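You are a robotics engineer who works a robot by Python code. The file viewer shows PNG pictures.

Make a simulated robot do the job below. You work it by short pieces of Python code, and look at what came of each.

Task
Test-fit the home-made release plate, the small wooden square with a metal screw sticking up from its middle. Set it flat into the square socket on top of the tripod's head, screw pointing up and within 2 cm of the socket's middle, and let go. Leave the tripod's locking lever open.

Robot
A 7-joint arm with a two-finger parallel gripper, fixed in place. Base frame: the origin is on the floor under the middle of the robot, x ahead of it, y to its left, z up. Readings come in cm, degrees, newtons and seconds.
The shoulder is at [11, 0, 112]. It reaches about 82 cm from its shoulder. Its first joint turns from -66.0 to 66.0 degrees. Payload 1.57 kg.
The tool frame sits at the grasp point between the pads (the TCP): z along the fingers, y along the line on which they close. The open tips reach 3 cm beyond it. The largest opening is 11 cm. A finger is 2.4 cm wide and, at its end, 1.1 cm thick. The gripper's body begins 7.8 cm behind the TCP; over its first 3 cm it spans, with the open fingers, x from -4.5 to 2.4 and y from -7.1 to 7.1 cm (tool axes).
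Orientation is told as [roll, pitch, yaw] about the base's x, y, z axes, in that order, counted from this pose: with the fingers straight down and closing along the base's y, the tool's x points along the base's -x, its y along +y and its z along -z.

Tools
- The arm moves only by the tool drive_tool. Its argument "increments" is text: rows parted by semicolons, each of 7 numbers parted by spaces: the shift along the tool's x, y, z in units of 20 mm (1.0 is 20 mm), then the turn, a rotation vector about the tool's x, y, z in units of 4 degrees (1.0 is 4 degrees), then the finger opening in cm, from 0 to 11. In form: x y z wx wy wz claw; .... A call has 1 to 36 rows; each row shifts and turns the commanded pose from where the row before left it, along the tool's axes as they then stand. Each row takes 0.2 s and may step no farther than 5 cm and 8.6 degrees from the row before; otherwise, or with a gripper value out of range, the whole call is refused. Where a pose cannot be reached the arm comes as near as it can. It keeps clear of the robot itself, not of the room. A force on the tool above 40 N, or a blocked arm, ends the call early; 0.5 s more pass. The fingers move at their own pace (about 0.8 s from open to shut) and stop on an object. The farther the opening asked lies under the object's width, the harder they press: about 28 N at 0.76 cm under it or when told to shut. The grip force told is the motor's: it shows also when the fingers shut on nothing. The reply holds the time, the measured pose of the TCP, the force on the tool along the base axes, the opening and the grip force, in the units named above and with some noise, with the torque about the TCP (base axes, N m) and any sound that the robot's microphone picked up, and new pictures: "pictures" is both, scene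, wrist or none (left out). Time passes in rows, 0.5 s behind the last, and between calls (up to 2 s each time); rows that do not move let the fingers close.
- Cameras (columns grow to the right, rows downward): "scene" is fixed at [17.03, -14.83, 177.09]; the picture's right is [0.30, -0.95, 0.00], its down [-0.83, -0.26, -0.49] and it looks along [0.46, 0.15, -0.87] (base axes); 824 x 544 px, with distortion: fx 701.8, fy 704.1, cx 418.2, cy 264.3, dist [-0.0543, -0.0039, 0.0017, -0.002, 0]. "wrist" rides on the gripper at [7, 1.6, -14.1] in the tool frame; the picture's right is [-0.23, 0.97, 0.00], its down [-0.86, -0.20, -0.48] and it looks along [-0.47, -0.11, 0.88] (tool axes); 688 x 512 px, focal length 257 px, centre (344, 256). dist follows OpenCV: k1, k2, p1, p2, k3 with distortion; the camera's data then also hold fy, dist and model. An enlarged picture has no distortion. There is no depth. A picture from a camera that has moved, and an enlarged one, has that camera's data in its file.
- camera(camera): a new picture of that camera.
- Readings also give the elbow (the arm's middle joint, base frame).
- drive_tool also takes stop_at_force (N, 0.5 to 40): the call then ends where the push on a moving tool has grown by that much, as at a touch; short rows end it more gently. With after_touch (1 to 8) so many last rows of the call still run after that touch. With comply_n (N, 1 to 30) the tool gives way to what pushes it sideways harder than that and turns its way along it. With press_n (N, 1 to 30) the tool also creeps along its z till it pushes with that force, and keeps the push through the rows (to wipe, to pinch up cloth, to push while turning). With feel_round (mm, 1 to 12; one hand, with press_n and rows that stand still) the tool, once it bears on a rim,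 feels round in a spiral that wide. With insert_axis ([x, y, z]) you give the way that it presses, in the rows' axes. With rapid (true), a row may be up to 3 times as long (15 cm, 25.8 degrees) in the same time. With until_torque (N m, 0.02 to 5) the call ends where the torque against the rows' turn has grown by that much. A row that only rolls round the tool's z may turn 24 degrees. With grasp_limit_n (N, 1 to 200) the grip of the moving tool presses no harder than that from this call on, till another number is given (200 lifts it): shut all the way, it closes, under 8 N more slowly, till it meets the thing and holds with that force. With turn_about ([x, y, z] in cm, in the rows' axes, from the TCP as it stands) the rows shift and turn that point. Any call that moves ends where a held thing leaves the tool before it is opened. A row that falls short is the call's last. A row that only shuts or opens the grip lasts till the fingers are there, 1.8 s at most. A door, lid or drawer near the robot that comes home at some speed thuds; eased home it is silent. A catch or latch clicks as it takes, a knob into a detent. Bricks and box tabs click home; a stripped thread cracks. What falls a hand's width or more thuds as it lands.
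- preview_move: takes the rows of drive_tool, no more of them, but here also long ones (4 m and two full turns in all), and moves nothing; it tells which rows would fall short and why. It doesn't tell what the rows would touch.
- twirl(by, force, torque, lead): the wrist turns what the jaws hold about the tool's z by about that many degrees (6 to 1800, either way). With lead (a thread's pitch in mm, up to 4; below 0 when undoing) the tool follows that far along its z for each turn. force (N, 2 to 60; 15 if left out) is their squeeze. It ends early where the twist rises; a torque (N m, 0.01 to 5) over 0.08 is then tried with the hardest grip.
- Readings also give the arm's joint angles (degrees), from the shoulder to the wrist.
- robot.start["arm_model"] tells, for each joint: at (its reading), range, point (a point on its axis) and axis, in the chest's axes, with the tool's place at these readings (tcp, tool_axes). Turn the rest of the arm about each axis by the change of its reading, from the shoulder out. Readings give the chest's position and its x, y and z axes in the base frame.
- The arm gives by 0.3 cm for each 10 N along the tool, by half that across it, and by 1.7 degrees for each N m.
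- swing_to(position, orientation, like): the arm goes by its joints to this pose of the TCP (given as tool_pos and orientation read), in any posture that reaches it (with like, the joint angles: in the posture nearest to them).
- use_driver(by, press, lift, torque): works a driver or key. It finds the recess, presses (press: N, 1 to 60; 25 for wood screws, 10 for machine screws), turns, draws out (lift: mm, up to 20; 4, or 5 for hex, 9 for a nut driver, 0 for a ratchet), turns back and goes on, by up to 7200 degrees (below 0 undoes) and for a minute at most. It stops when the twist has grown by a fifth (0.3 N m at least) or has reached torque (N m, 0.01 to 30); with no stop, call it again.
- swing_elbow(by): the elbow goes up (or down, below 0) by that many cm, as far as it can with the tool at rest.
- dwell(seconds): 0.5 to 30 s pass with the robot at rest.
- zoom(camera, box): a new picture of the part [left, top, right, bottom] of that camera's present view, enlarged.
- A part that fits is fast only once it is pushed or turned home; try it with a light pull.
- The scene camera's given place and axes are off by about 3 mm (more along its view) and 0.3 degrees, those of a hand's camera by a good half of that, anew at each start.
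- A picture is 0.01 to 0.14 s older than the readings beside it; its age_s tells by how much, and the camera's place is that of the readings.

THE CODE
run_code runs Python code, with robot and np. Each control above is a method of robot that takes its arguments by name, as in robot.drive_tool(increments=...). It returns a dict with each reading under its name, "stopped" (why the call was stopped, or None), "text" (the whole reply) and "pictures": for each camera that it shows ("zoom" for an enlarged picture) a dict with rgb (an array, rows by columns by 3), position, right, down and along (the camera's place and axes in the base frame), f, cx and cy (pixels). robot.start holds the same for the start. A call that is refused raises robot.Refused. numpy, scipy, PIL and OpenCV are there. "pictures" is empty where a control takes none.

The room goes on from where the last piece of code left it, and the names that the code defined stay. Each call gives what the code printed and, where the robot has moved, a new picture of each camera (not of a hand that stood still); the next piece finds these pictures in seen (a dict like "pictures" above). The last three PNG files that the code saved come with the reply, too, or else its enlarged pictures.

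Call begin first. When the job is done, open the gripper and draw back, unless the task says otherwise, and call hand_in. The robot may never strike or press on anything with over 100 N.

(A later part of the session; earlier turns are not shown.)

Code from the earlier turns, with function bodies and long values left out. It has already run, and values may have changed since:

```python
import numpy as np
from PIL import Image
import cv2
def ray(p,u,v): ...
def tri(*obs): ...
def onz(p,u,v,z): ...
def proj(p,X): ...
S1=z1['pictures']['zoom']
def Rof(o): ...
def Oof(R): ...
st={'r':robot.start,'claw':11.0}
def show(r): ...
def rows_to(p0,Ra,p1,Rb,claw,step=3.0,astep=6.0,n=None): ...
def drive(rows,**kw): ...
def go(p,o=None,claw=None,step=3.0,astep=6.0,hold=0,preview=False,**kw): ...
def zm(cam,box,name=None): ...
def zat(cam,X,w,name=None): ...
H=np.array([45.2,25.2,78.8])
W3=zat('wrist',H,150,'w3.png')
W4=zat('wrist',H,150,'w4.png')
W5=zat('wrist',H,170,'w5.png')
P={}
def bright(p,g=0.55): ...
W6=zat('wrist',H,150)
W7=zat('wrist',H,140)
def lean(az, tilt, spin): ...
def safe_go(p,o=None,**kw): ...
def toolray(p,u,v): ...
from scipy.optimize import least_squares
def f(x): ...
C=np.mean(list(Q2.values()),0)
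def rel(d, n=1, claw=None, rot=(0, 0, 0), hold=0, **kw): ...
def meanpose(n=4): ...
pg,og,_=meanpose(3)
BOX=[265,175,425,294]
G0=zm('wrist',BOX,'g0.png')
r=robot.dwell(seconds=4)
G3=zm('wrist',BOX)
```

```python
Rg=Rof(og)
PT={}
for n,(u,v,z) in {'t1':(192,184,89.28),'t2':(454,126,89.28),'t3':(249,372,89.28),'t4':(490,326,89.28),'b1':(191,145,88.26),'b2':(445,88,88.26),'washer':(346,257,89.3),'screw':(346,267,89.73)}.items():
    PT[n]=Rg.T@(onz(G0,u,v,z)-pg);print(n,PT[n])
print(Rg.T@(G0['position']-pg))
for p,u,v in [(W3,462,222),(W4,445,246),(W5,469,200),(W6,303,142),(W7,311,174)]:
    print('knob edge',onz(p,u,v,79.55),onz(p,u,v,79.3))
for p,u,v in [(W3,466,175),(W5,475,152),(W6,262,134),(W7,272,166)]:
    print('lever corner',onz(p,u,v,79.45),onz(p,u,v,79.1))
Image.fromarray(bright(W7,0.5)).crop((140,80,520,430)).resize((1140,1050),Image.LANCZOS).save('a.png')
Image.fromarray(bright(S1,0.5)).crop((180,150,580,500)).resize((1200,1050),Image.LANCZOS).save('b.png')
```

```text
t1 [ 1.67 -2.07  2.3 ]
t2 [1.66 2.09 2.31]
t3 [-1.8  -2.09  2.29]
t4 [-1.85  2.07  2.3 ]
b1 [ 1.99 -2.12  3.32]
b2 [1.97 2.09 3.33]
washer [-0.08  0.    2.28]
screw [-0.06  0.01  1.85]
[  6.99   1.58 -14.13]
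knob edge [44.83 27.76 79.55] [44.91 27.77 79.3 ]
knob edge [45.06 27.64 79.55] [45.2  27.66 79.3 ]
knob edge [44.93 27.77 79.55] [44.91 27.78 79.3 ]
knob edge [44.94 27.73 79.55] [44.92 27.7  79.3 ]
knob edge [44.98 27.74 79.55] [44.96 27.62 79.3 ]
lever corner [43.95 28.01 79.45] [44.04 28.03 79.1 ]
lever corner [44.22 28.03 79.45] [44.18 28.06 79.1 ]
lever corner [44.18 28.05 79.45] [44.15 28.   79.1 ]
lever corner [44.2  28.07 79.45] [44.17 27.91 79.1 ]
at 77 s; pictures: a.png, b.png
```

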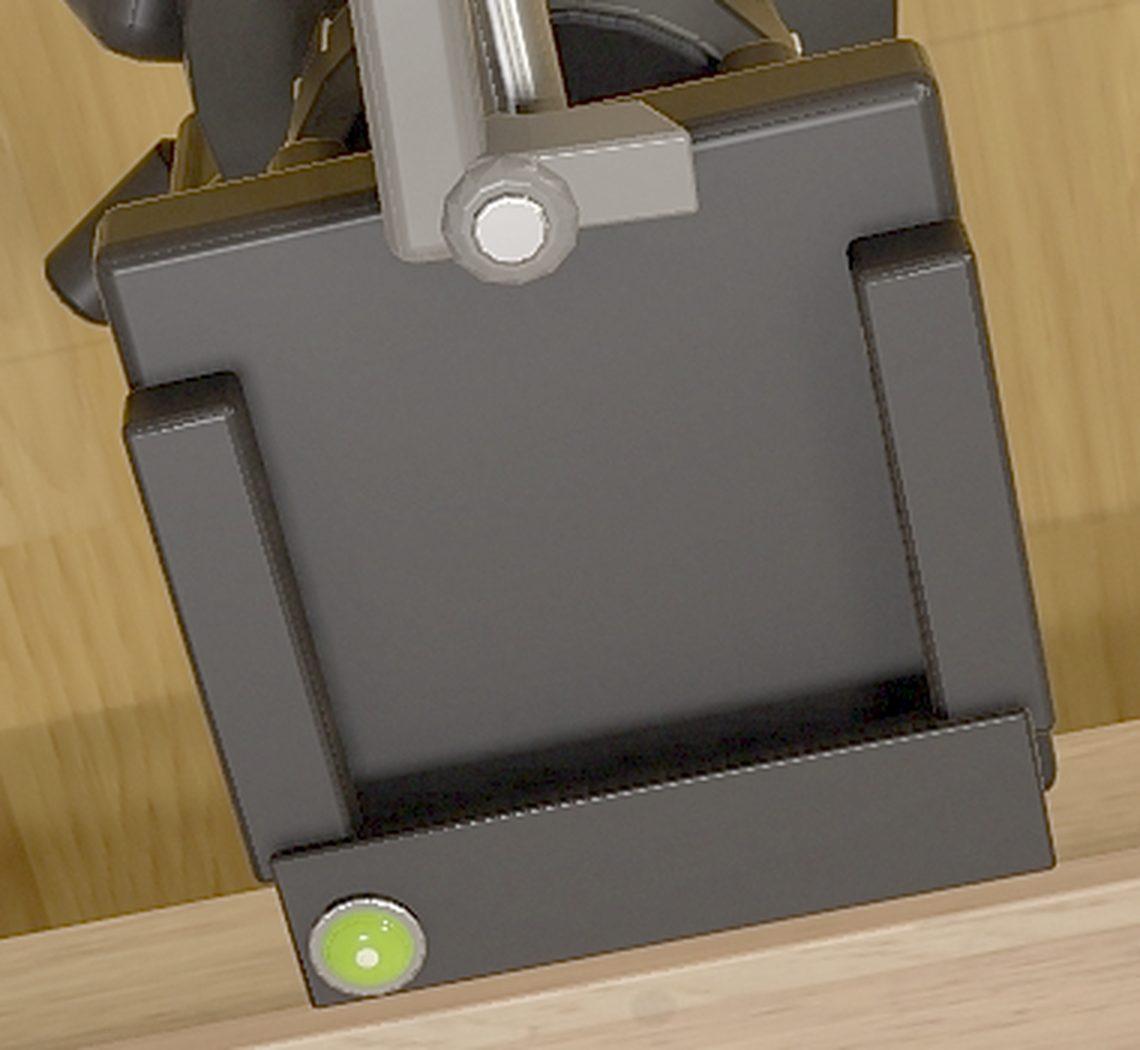

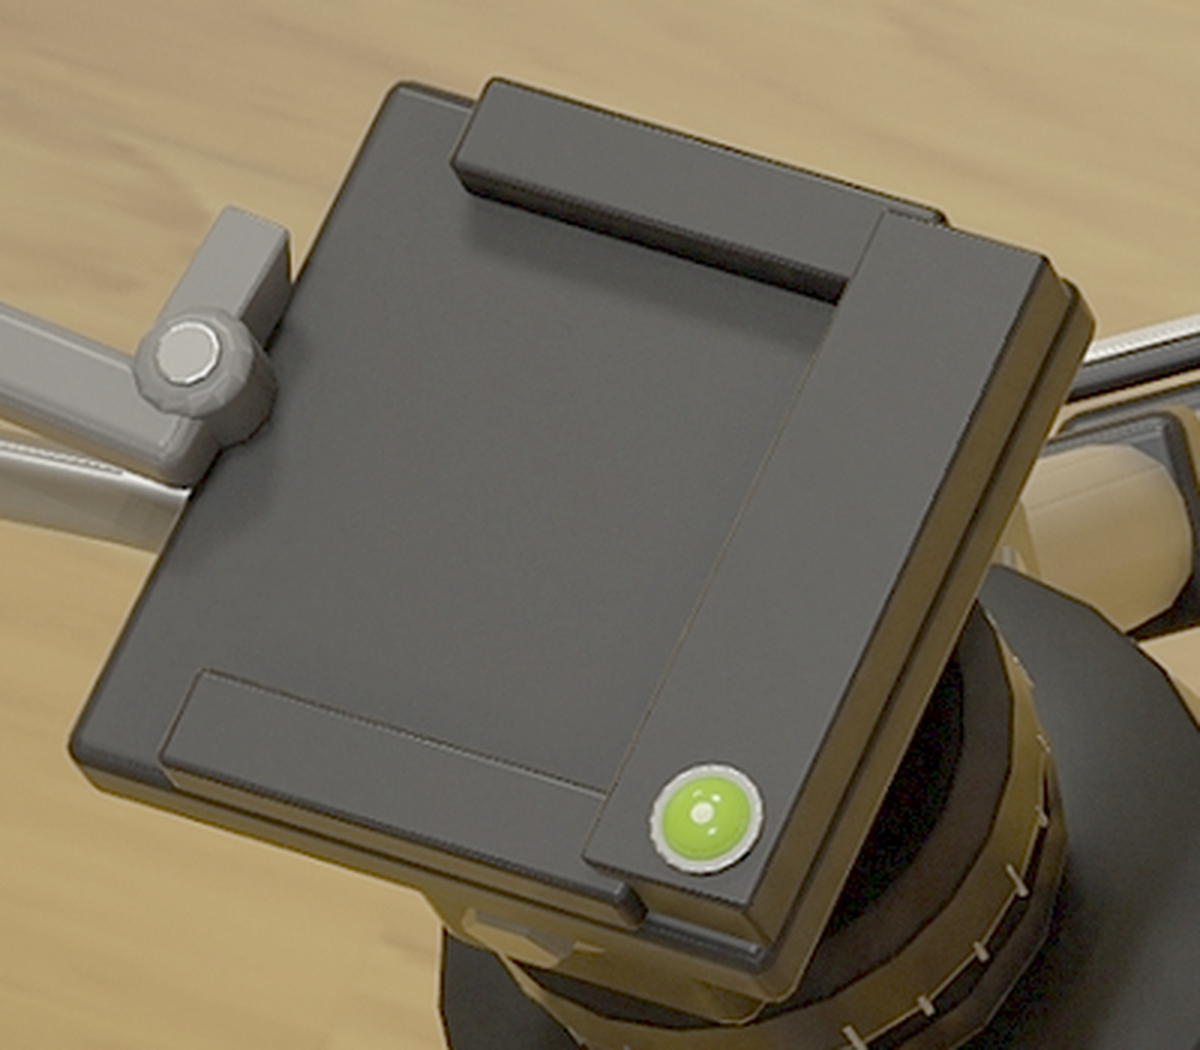

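```python
TX,TY=45.04,25.58
safe_go([TX,TY,83.4],[0,0,-90.15],step=0.7,hold=3)
p,o,_=meanpose(4)
G5=zm('wrist',BOX)
def overlay(G,name,extra={}):
    im=bright(G,0.65).copy()
    for n in ['pivot','farwall end inner','nearwall end in','floor far','floor near','back far inner','back near inner','bubble']:
        u,v=proj(G,P[n]);cv2.circle(im,(int(round(u)),int(round(v))),2,(255,0,0),-1)
    Image.fromarray(im).save(name)
overlay(G5,'g5.png')
G6=zm('scene',[170,310,290,400]);Image.fromarray(bright(G6,0.6)).save('g6.png')
R=Rof(o)
for n in PT: print(n,p+R@PT[n])
```

```text
every row is in reach
t 79.1 pos [44.96, 25.42, 83.42] ori [-0.1, 0.0, -89.9] F [-0.4, 0.0, 0.3] T [0.0, -0.01, 0.0] gap 4.09 gf 13.2 stop None
mean [44.96 25.42 83.43] [ -0.1   0.  -89.9] [-0.06 -0.15 -0.33] gap 4.09
t1 [42.88 27.09 81.13]
t2 [47.04 27.08 81.12]
t3 [42.86 23.62 81.14]
t4 [47.02 23.57 81.13]
b1 [42.83 27.4  80.11]
b2 [47.04 27.4  80.1 ]
washer [44.96 25.34 81.15]
screw [44.96 25.36 81.58]
at 81 s; pictures: scene, wrist, g5.png, g6.png
```

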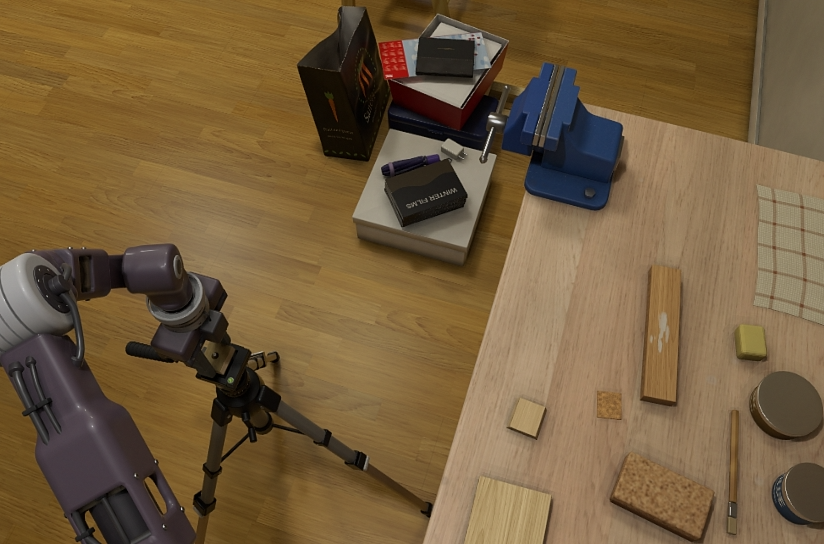

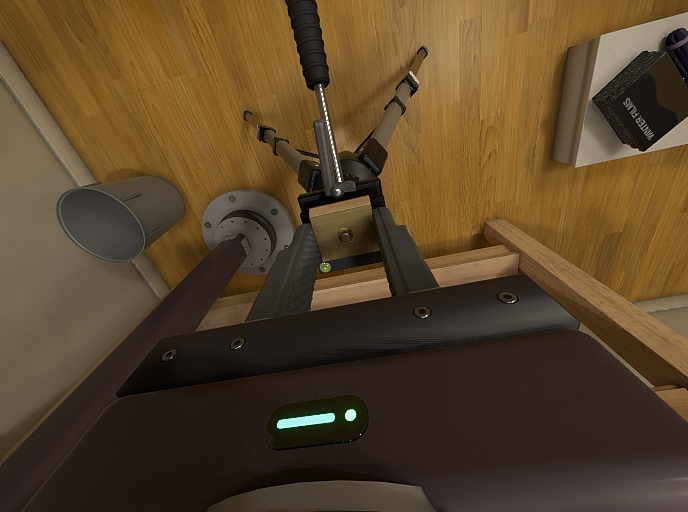

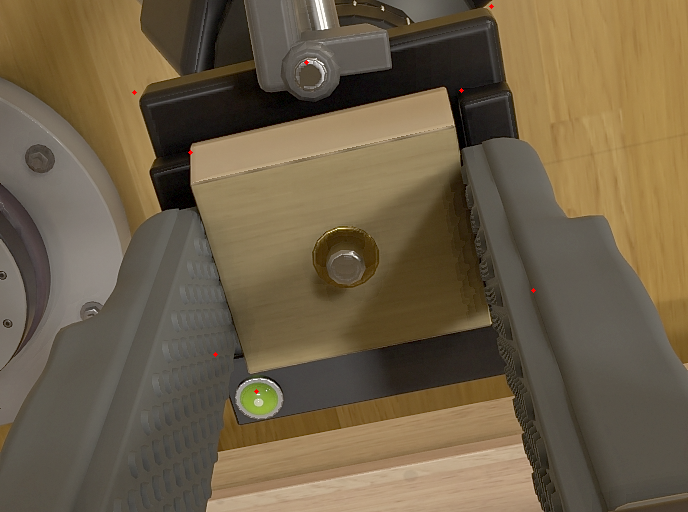

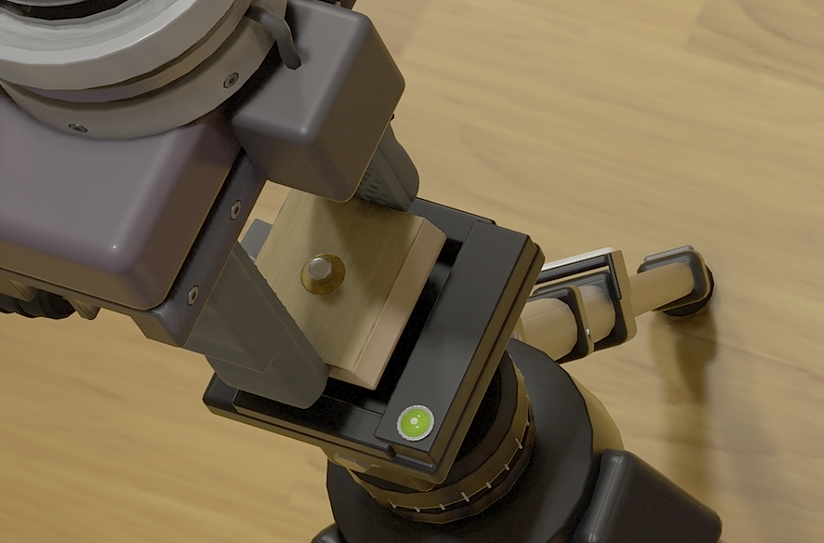

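```python
GT=dict(G0);GT['position']=Rg.T@(G0['position']-pg)
for k in ['right','down','along']: GT[k]=Rg.T@G0[k]
def locate(obs,o):
    def f(x):
        R=Rof([o[0],o[1],x[3]])
        return np.concatenate([proj(GT,R.T@(P[n]-x[:3]))-np.array(uv) for n,uv in obs.items()])
    s=least_squares(f,[45,25.5,83,-90]);print('TCP in socket terms',s.x,'res',s.fun);return s.x
x=locate({'pivot':(310,73),'bubble':(259,398),'back near outer':(237,424),'floor near':(143,100),'floor far':(493,17),'farwall end outer':(510,93),'nearwall end out':(152,168)},o)
R=Rof([o[0],o[1],x[3]])
for n in PT: print(n,x[:3]+R@PT[n])
for i in range(3):
    g=zm('wrist',BOX);print(g['position'],onz(g,310,73,79.65),onz(g,259,398,79.58),onz(g,312,101,79.5))
Image.fromarray(bright(G5,0.6)).crop((120,0,540,440)).resize((1260,1320),Image.LANCZOS).save('a.png')
```

```text
TCP in socket terms [ 45.01  25.63  83.43 -89.67] res [ 1.39 -0.58 -0.2  -0.85  0.56 -1.48 -1.88  0.33  1.31  1.43 -0.33 -0.95
 -0.93  1.91]
t1 [42.93 27.28 81.13]
t2 [47.09 27.3  81.12]
t3 [42.92 23.81 81.14]
t4 [47.08 23.78 81.13]
b1 [42.87 27.6  80.11]
b2 [47.09 27.61 80.1 ]
washer [45.01 25.55 81.15]
screw [45.01 25.57 81.58]
[46.58 32.45 97.41] [45.05 28.02 79.65] [42.64 22.25 79.58] [44.96 27.53 79.5 ]
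[46.58 32.45 97.41] [45.05 28.02 79.65] [42.64 22.25 79.58] [44.96 27.53 79.5 ]
[46.58 32.45 97.41] [45.05 28.02 79.65] [42.64 22.25 79.58] [44.96 27.53 79.5 ]
at 81 s; pictures: a.png
```

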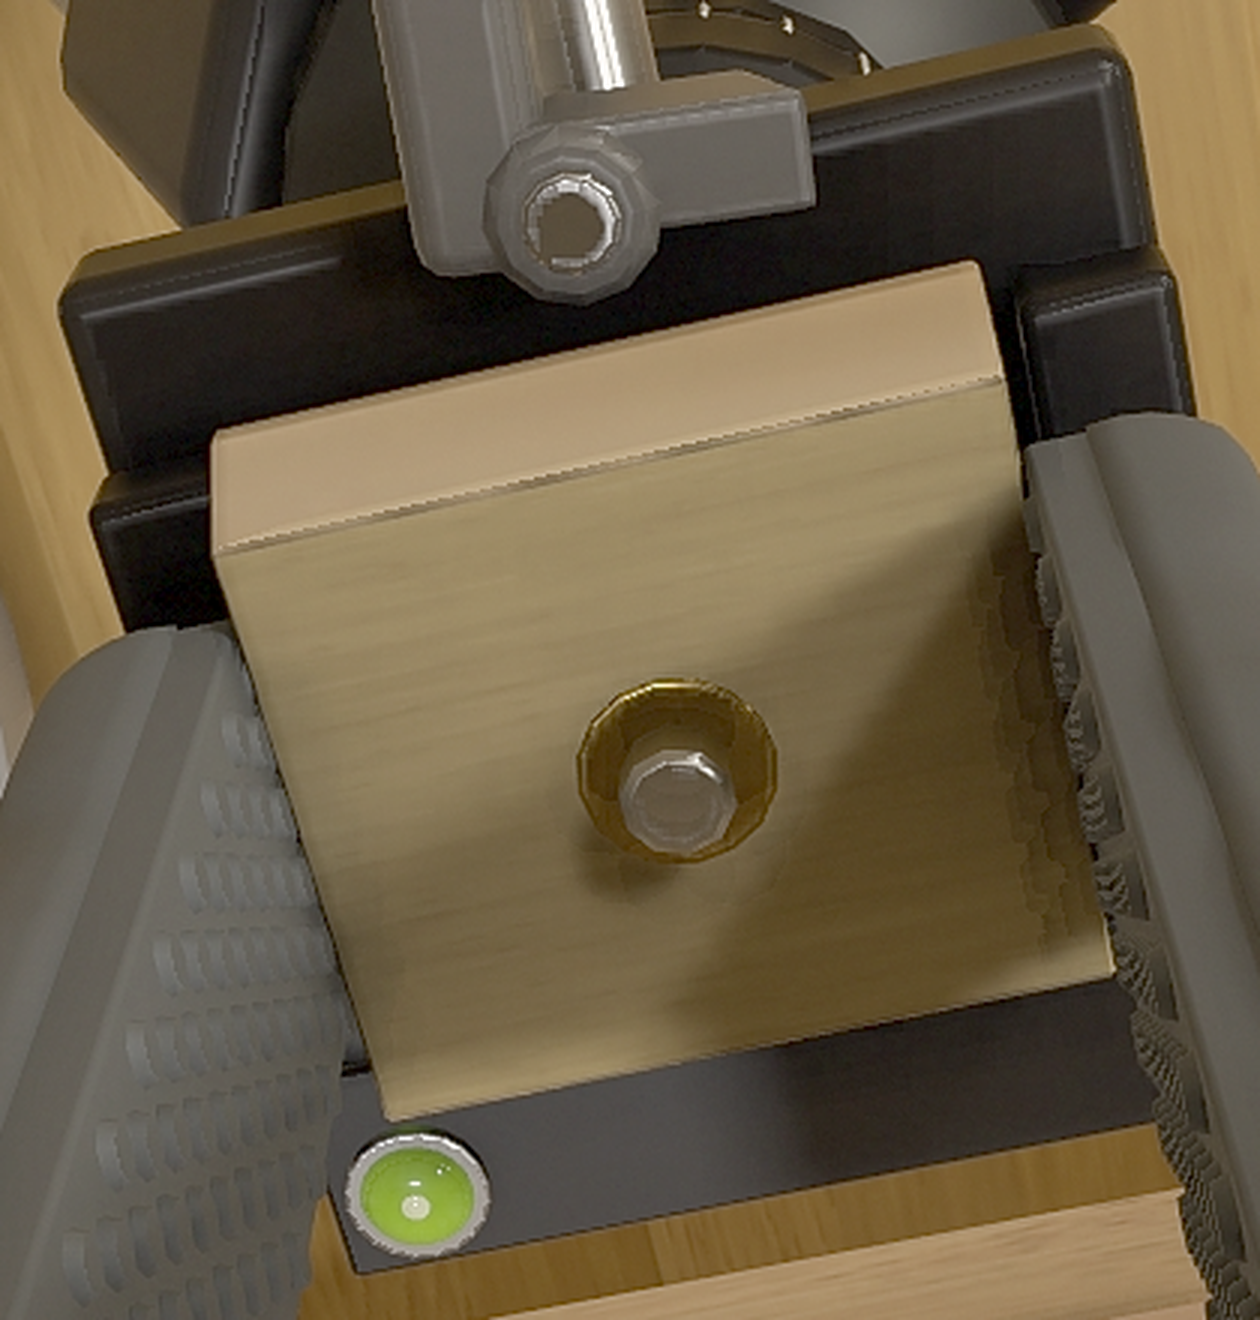

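```python
r=rel([0.04,-0.03,-0.9],n=12,rot=(0,0,-0.3),hold=2,stop_at_force=2.0)
p,o,_=meanpose(2)
G7=zm('wrist',BOX);Image.fromarray(bright(G7,0.65)).save('g7.png')
G8=zm('scene',[170,310,290,400]);Image.fromarray(bright(G8,0.6)).save('g8.png')
```

```text
t 84.2 pos [44.87, 25.49, 82.38] ori [0.4, 0.1, -90.3] F [0.2, 0.5, -0.4] T [-0.01, 0.0, 0.0] gap 4.09 gf 13.2 stop None
mean [44.86 25.49 82.38] [  0.4   0.1 -90.3] [ 0.04 -0.11  0.  ] gap 4.09
at 85 s; pictures: scene, wrist, g7.png, g8.png
```

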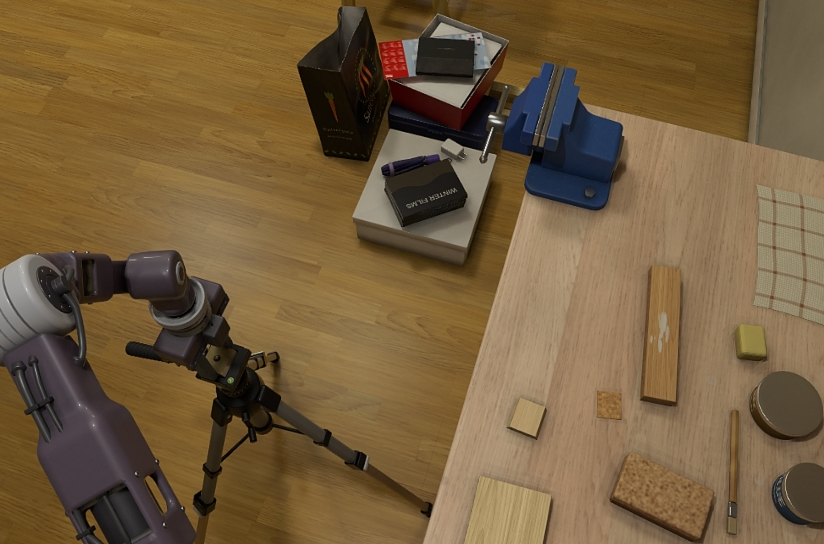

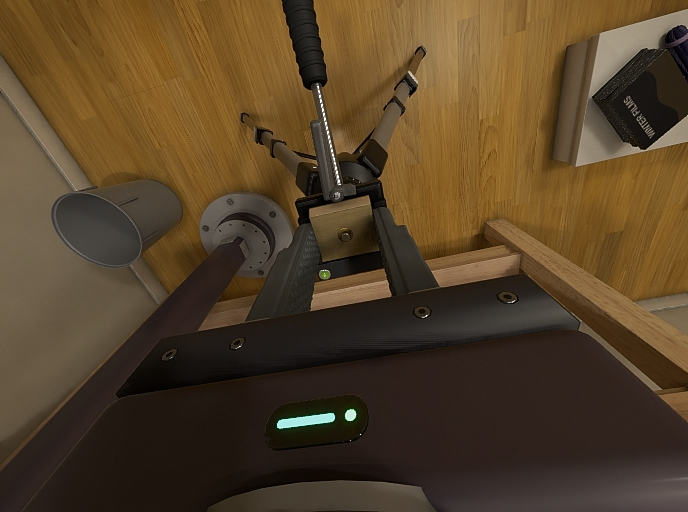

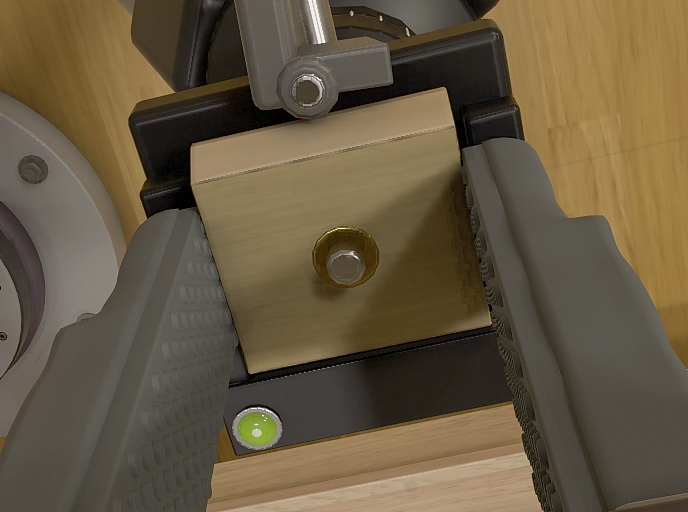

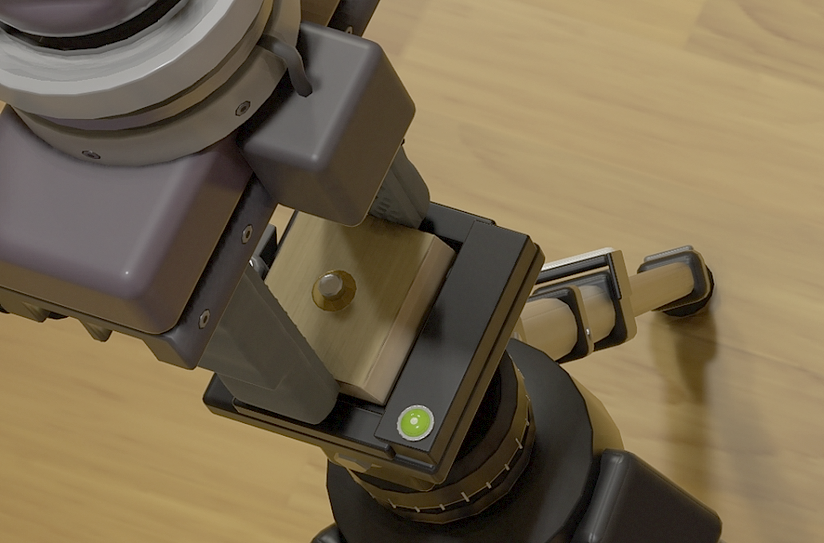

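```python
x=locate({'pivot':(307,91),'bubble':(257,428),'back near outer':(233,455),'floor near':(130,116),'floor far':(499,28),'farwall end outer':(517,106),'nearwall end out':(142,191)},o)
r=rel([0.08,-0.15,-0.9],n=22,stop_at_force=2.0)
p,o,_=meanpose(2)
G7=zm('wrist',BOX);Image.fromarray(bright(G7,0.65)).save('g7.png')
G8=zm('scene',[170,310,290,400]);Image.fromarray(bright(G8,0.6)).save('g8.png')
```

```text
TCP in socket terms [ 44.98  25.59  82.37 -90.12] res [ 1.17 -2.73 -0.82 -0.74  1.19 -1.47 -0.91  2.58  0.92  1.11  0.1   0.46
 -1.72  0.73]
t 88.8 pos [44.92, 25.44, 81.95] ori [0.4, 0.1, -90.3] F [0.5, -0.7, 0.3] T [-0.03, 0.01, 0.03] gap 4.09 gf 13.2 stop stopped in row 16: the force on the tool changed by as much as was asked; the commanded pose now lies on the row's line, as far along as the tool got
time: 88.8
tool_pos: [44.92, 25.44, 81.95]
orientation: [0.4, 0.1, -90.3]
ft_force: [0.5, -0.7, 0.3]
wrist_torque: [-0.03, 0.01, 0.03]
finger_gap: 4.09
gripper_force: 13.2
joint angles: [-51.3, 61.3, -14.0, 93.3, 26.3, 28.2, 111.5]
elbow: [30.76, 23.5, 125.86]
joints allow a turn about the tool's z of: [80.0, -360.0]
chest position: [11.01, -0.05, 112.0]
chest axes: [[1.0, 0.0, 0.0], [0.0, 1.0, 0.0], [0.0, 0.0, 1.0]]
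stopped in row 16: the force on the tool changed by as much as was asked; the commanded pose now lies on the row's line, as far along as the tool got
mean [44.92 25.44 81.95] [  0.4   0.1 -90.3] [ 0.31 -0.3   0.1 ] gap 4.09
at 90 s; pictures: scene, wrist, g7.png, g8.png
```

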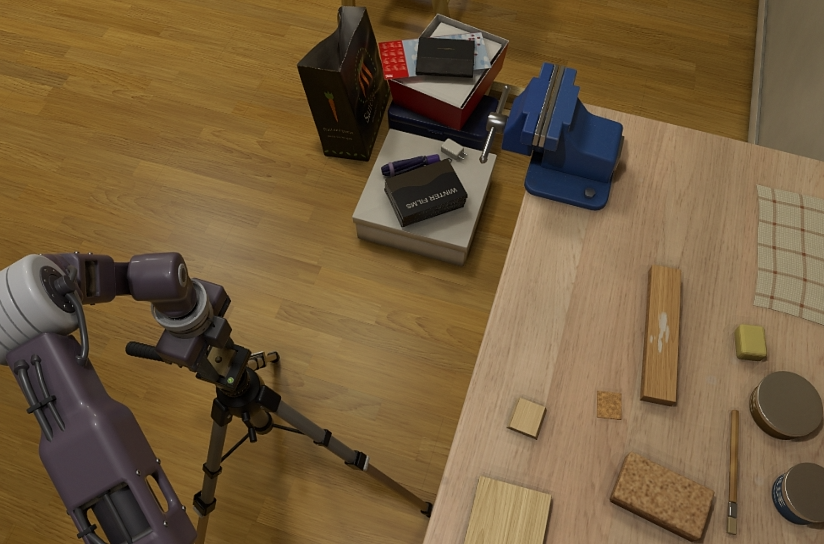

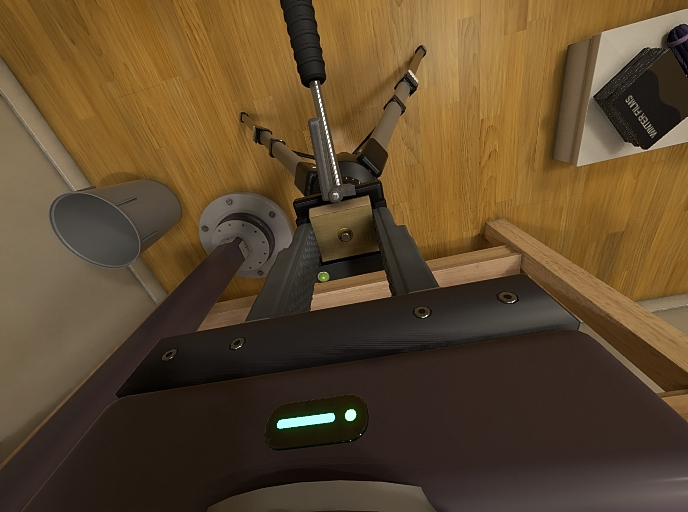

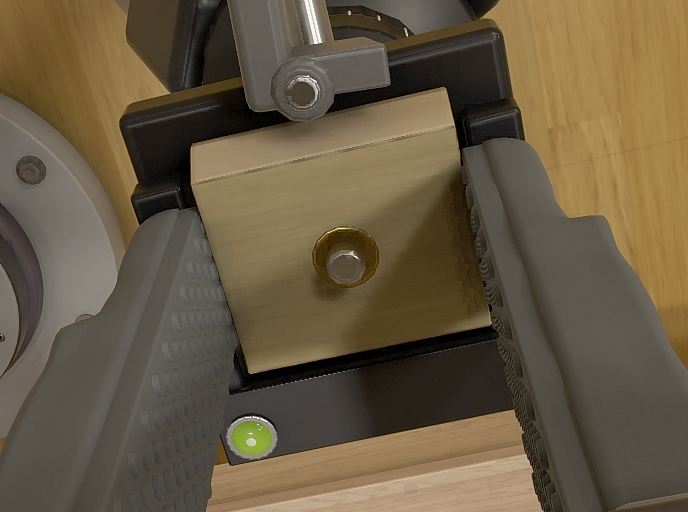

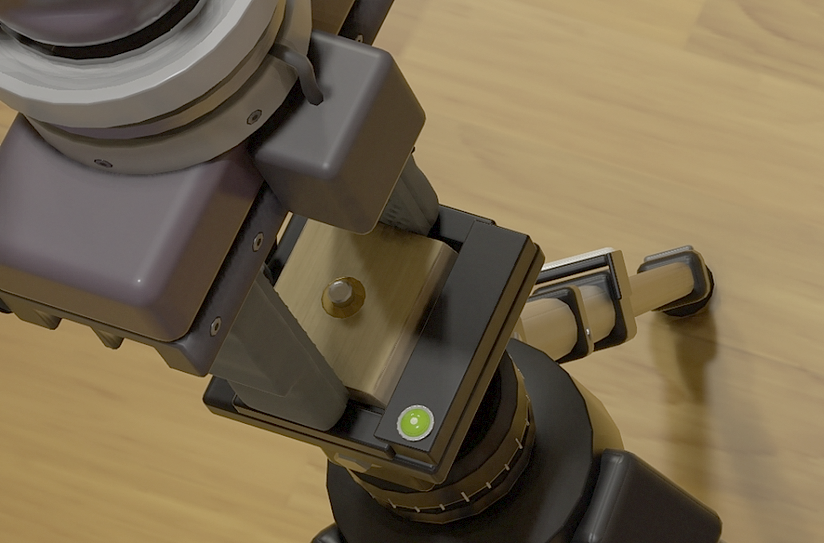

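```python
rel([0,0,0.06],n=2,hold=1)
r=rel([0,-0.25,0],n=8,stop_at_force=2.0)
p,o,_=meanpose(2)
r=drive(['0 0 0 0 0 0 4.3']*2+['0 0 0 0 0 0 4.7']*2+['0 0 0 0 0 0 5.2']*5);st['claw']=5.2
G7=zm('wrist',BOX);Image.fromarray(bright(G7,0.65)).save('g7.png')
G8=zm('scene',[170,310,290,400]);Image.fromarray(bright(G8,0.6)).save('g8.png')
```

```text
t 90.5 pos [44.92, 25.44, 81.95] ori [0.4, 0.1, -90.3] F [-0.2, 0.0, -0.4] T [0.01, 0.02, -0.01] gap 4.09 gf 13.3 stop None
t 92.4 pos [45.06, 25.22, 82.06] ori [0.5, 0.0, -90.3] F [-0.5, -0.4, -0.8] T [0.01, 0.01, -0.02] gap 4.09 gf 13.5 stop None
mean [45.06 25.22 82.06] [  0.4   0.1 -90.4] [ 0.05  0.01 -0.05] gap 4.09
t 96.0 pos [45.04, 25.22, 82.06] ori [0.4, 0.1, -90.4] F [0.3, -0.3, -0.4] T [-0.03, -0.01, 0.01] gap 5.17 gf 0.0 stop None
at 96 s; pictures: scene, wrist, g7.png, g8.png
```

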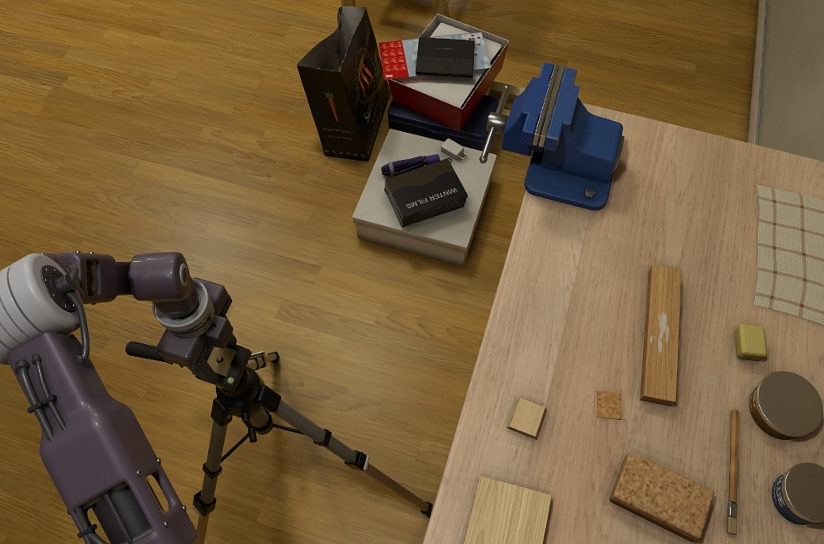

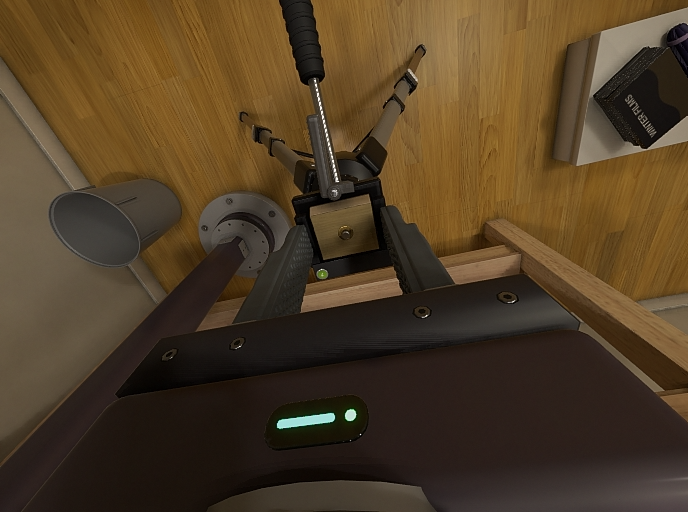

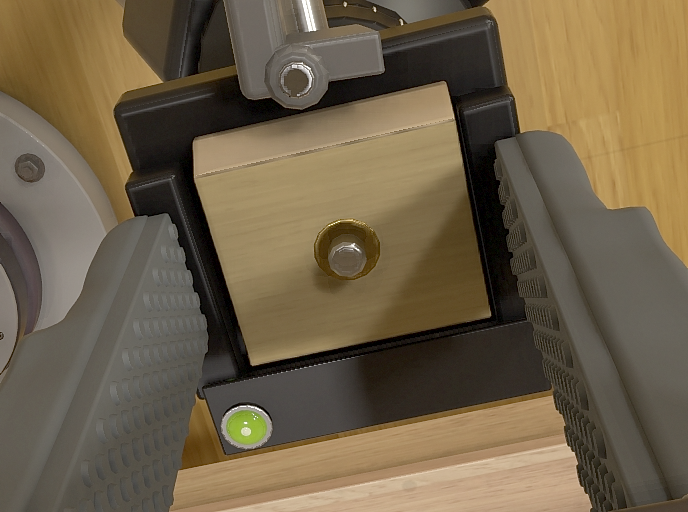

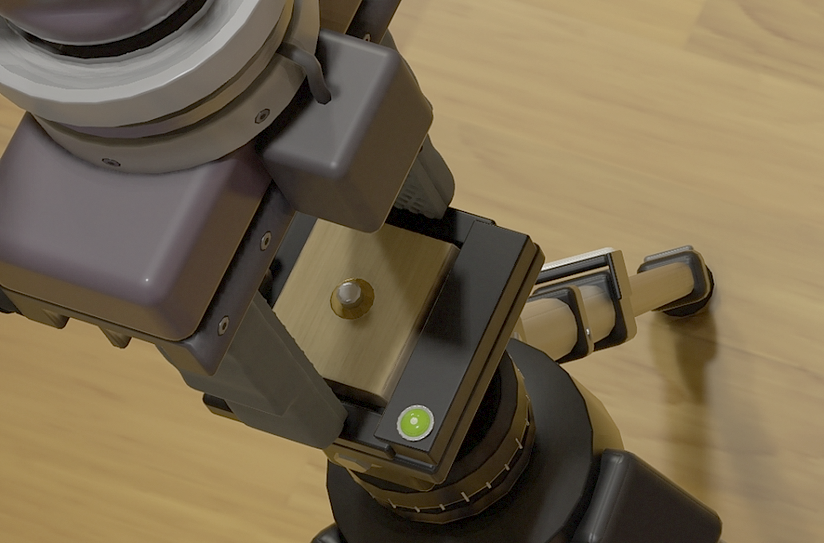

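```python
rel([0,0,3],n=5)
safe_go([45,24,90],[0,0,-90],claw=11,step=1.5,hold=3)
E1=zat('wrist',H,150);Image.fromarray(bright(E1,0.65)).save('e1.png')
safe_go([45,32,90],[0,0,-90],hold=3)
E2=zat('wrist',H,140);Image.fromarray(bright(E2,0.65)).save('e2.png')
safe_go([42,25,91],[0,0,0],hold=3)
E3=zat('wrist',H,140);Image.fromarray(bright(E3,0.65)).save('e3.png')
```

```text
t 97.4 pos [45.1, 25.13, 84.87] ori [0.4, 0.1, -90.4] F [-0.3, 0.5, 0.3] T [-0.01, 0.02, 0.01] gap 5.17 gf 0.1 stop None
every row is in reach
t 98.9 pos [44.95, 24.16, 90.11] ori [-0.3, 0.0, -89.8] F [-0.2, 0.0, -0.2] T [0.01, -0.01, -0.01] gap 11.01 gf 0.1 stop None
every row is in reach
t 100.2 pos [45.09, 31.84, 89.96] ori [-0.1, 0.3, -89.9] F [0.6, -0.1, 0.8] T [0.02, 0.02, -0.01] gap 11.01 gf 0.1 stop None
every row is in reach
t 103.9 pos [41.93, 24.92, 91.19] ori [-0.2, -0.2, -0.1] F [0.3, -0.7, -0.4] T [0.01, -0.04, 0.03] gap 11.01 gf 0.0 stop None
at 104 s; pictures: scene, wrist, e1.png, e2.png, e3.png
```

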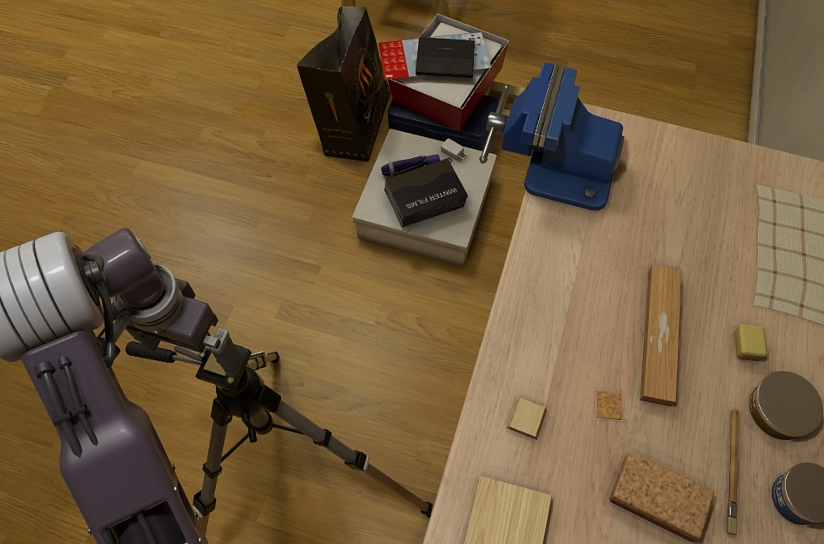

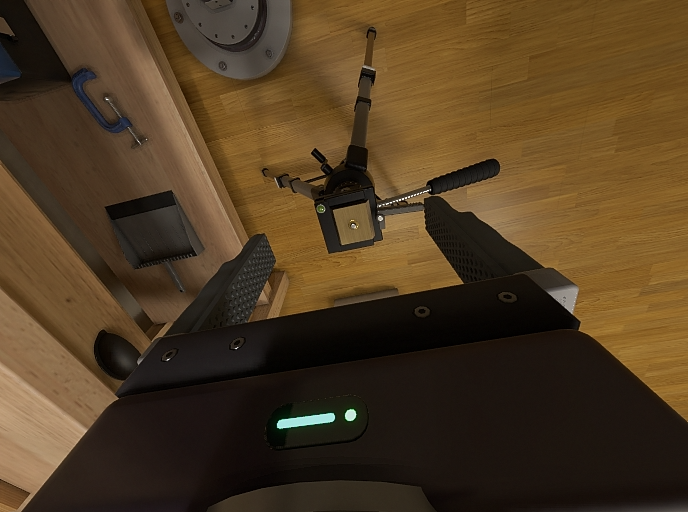

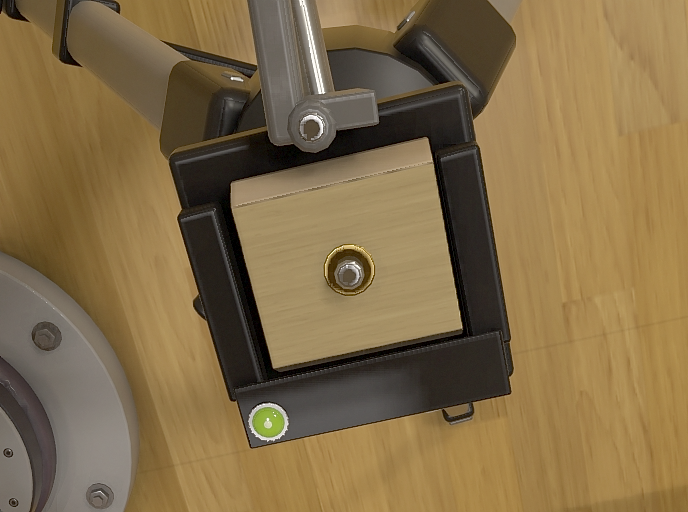

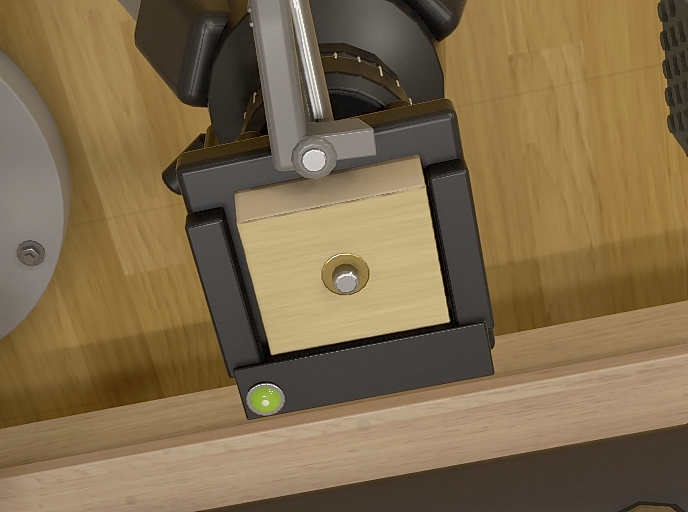

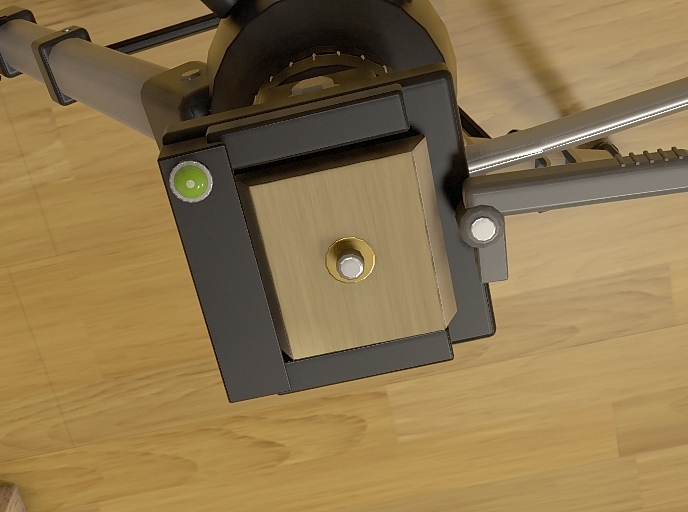

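```python
for n,l in {'t(-x,+y)':[(232,208),(237,224),(412,151)],'t(+x,+y)':[(433,162),(425,185),(446,329)],'t(-x,-y)':[(273,369),(271,354),(248,186)],'t(+x,-y)':[(463,329),(450,322),(293,359)],'screw':[(349,275),(346,282),(351,266)],'pivot':[(311,127),(314,160),(483,229)],'bubble':[(268,421),(265,399),(191,181)]}.items():
    print(n,*tri(*[(e,*a) for e,a in zip([E1,E2,E3],l)]))
safe_go([42,22,102],[0,0,0])
safe_go([42.3,8,112],[0,0,0],hold=2)
r=robot.dwell(seconds=3);show(r)
E4=zm('scene',[170,310,290,400]);Image.fromarray(bright(E4,0.7)).save('e4.png')
```

```text
t(-x,+y) [43.11 26.93 79.45] [0.14 0.07 0.18]
t(+x,+y) [47.31 26.9  79.41] [0.15 0.06 0.18]
t(-x,-y) [43.06 23.41 79.4 ] [0.14 0.05 0.17]
t(+x,-y) [47.28 23.37 79.41] [0.16 0.07 0.2 ]
screw [45.18 25.16 79.83] [0.15 0.06 0.19]
pivot [45.09 28.1  79.57] [0.13 0.06 0.16]
bubble [42.65 22.28 79.5 ] [0.13 0.06 0.17]
every row is in reach
t 105.1 pos [41.84, 22.05, 101.75] ori [0.0, -0.1, -0.2] F [-0.3, -0.3, 1.5] T [0.0, 0.01, -0.02] gap 11.01 gf 0.0 stop None
every row is in reach
t 107.1 pos [42.55, 8.15, 112.02] ori [0.0, 0.3, 0.3] F [0.4, -0.5, -0.2] T [0.03, -0.01, 0.0] gap 11.01 gf 0.0 stop None
t 110.1 pos [42.56, 8.16, 112.02] ori [0.0, 0.3, 0.2] F [-0.5, -0.6, -0.3] T [-0.01, 0.01, 0.02] gap 11.01 gf 0.1 stop None
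at 110 s; pictures: scene, wrist, e4.png
```

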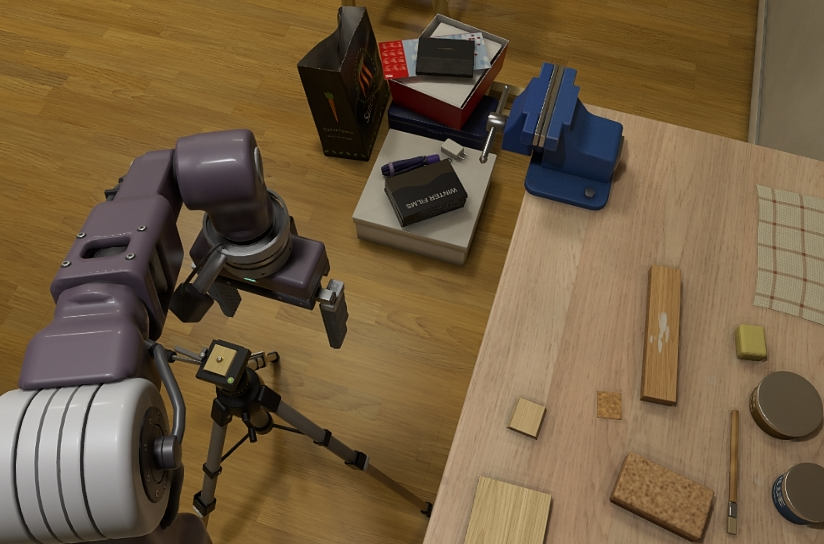

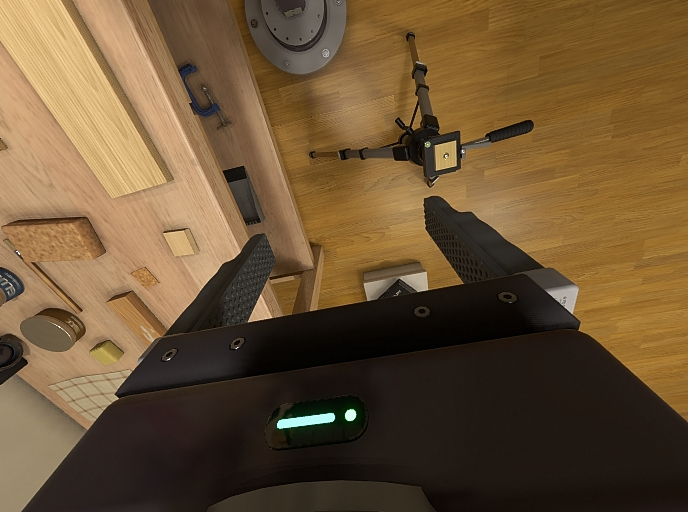

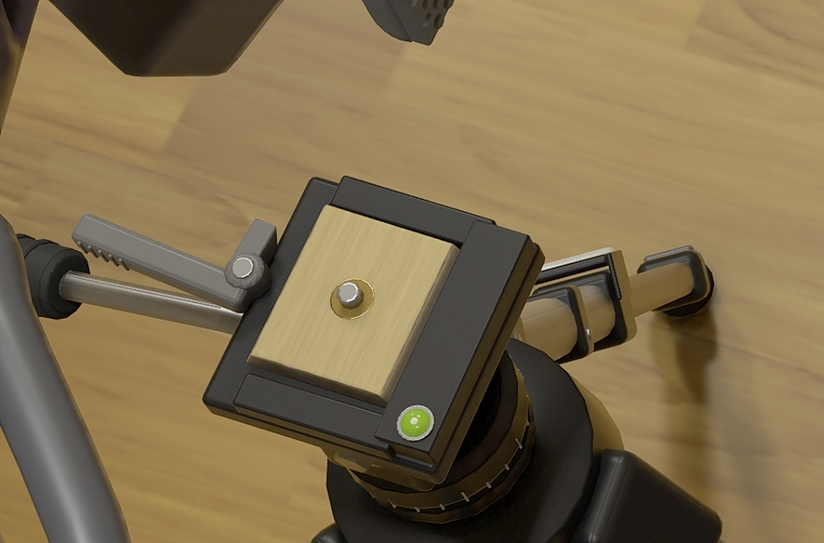

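Request:
hand_in()

```text
Handed in.
```

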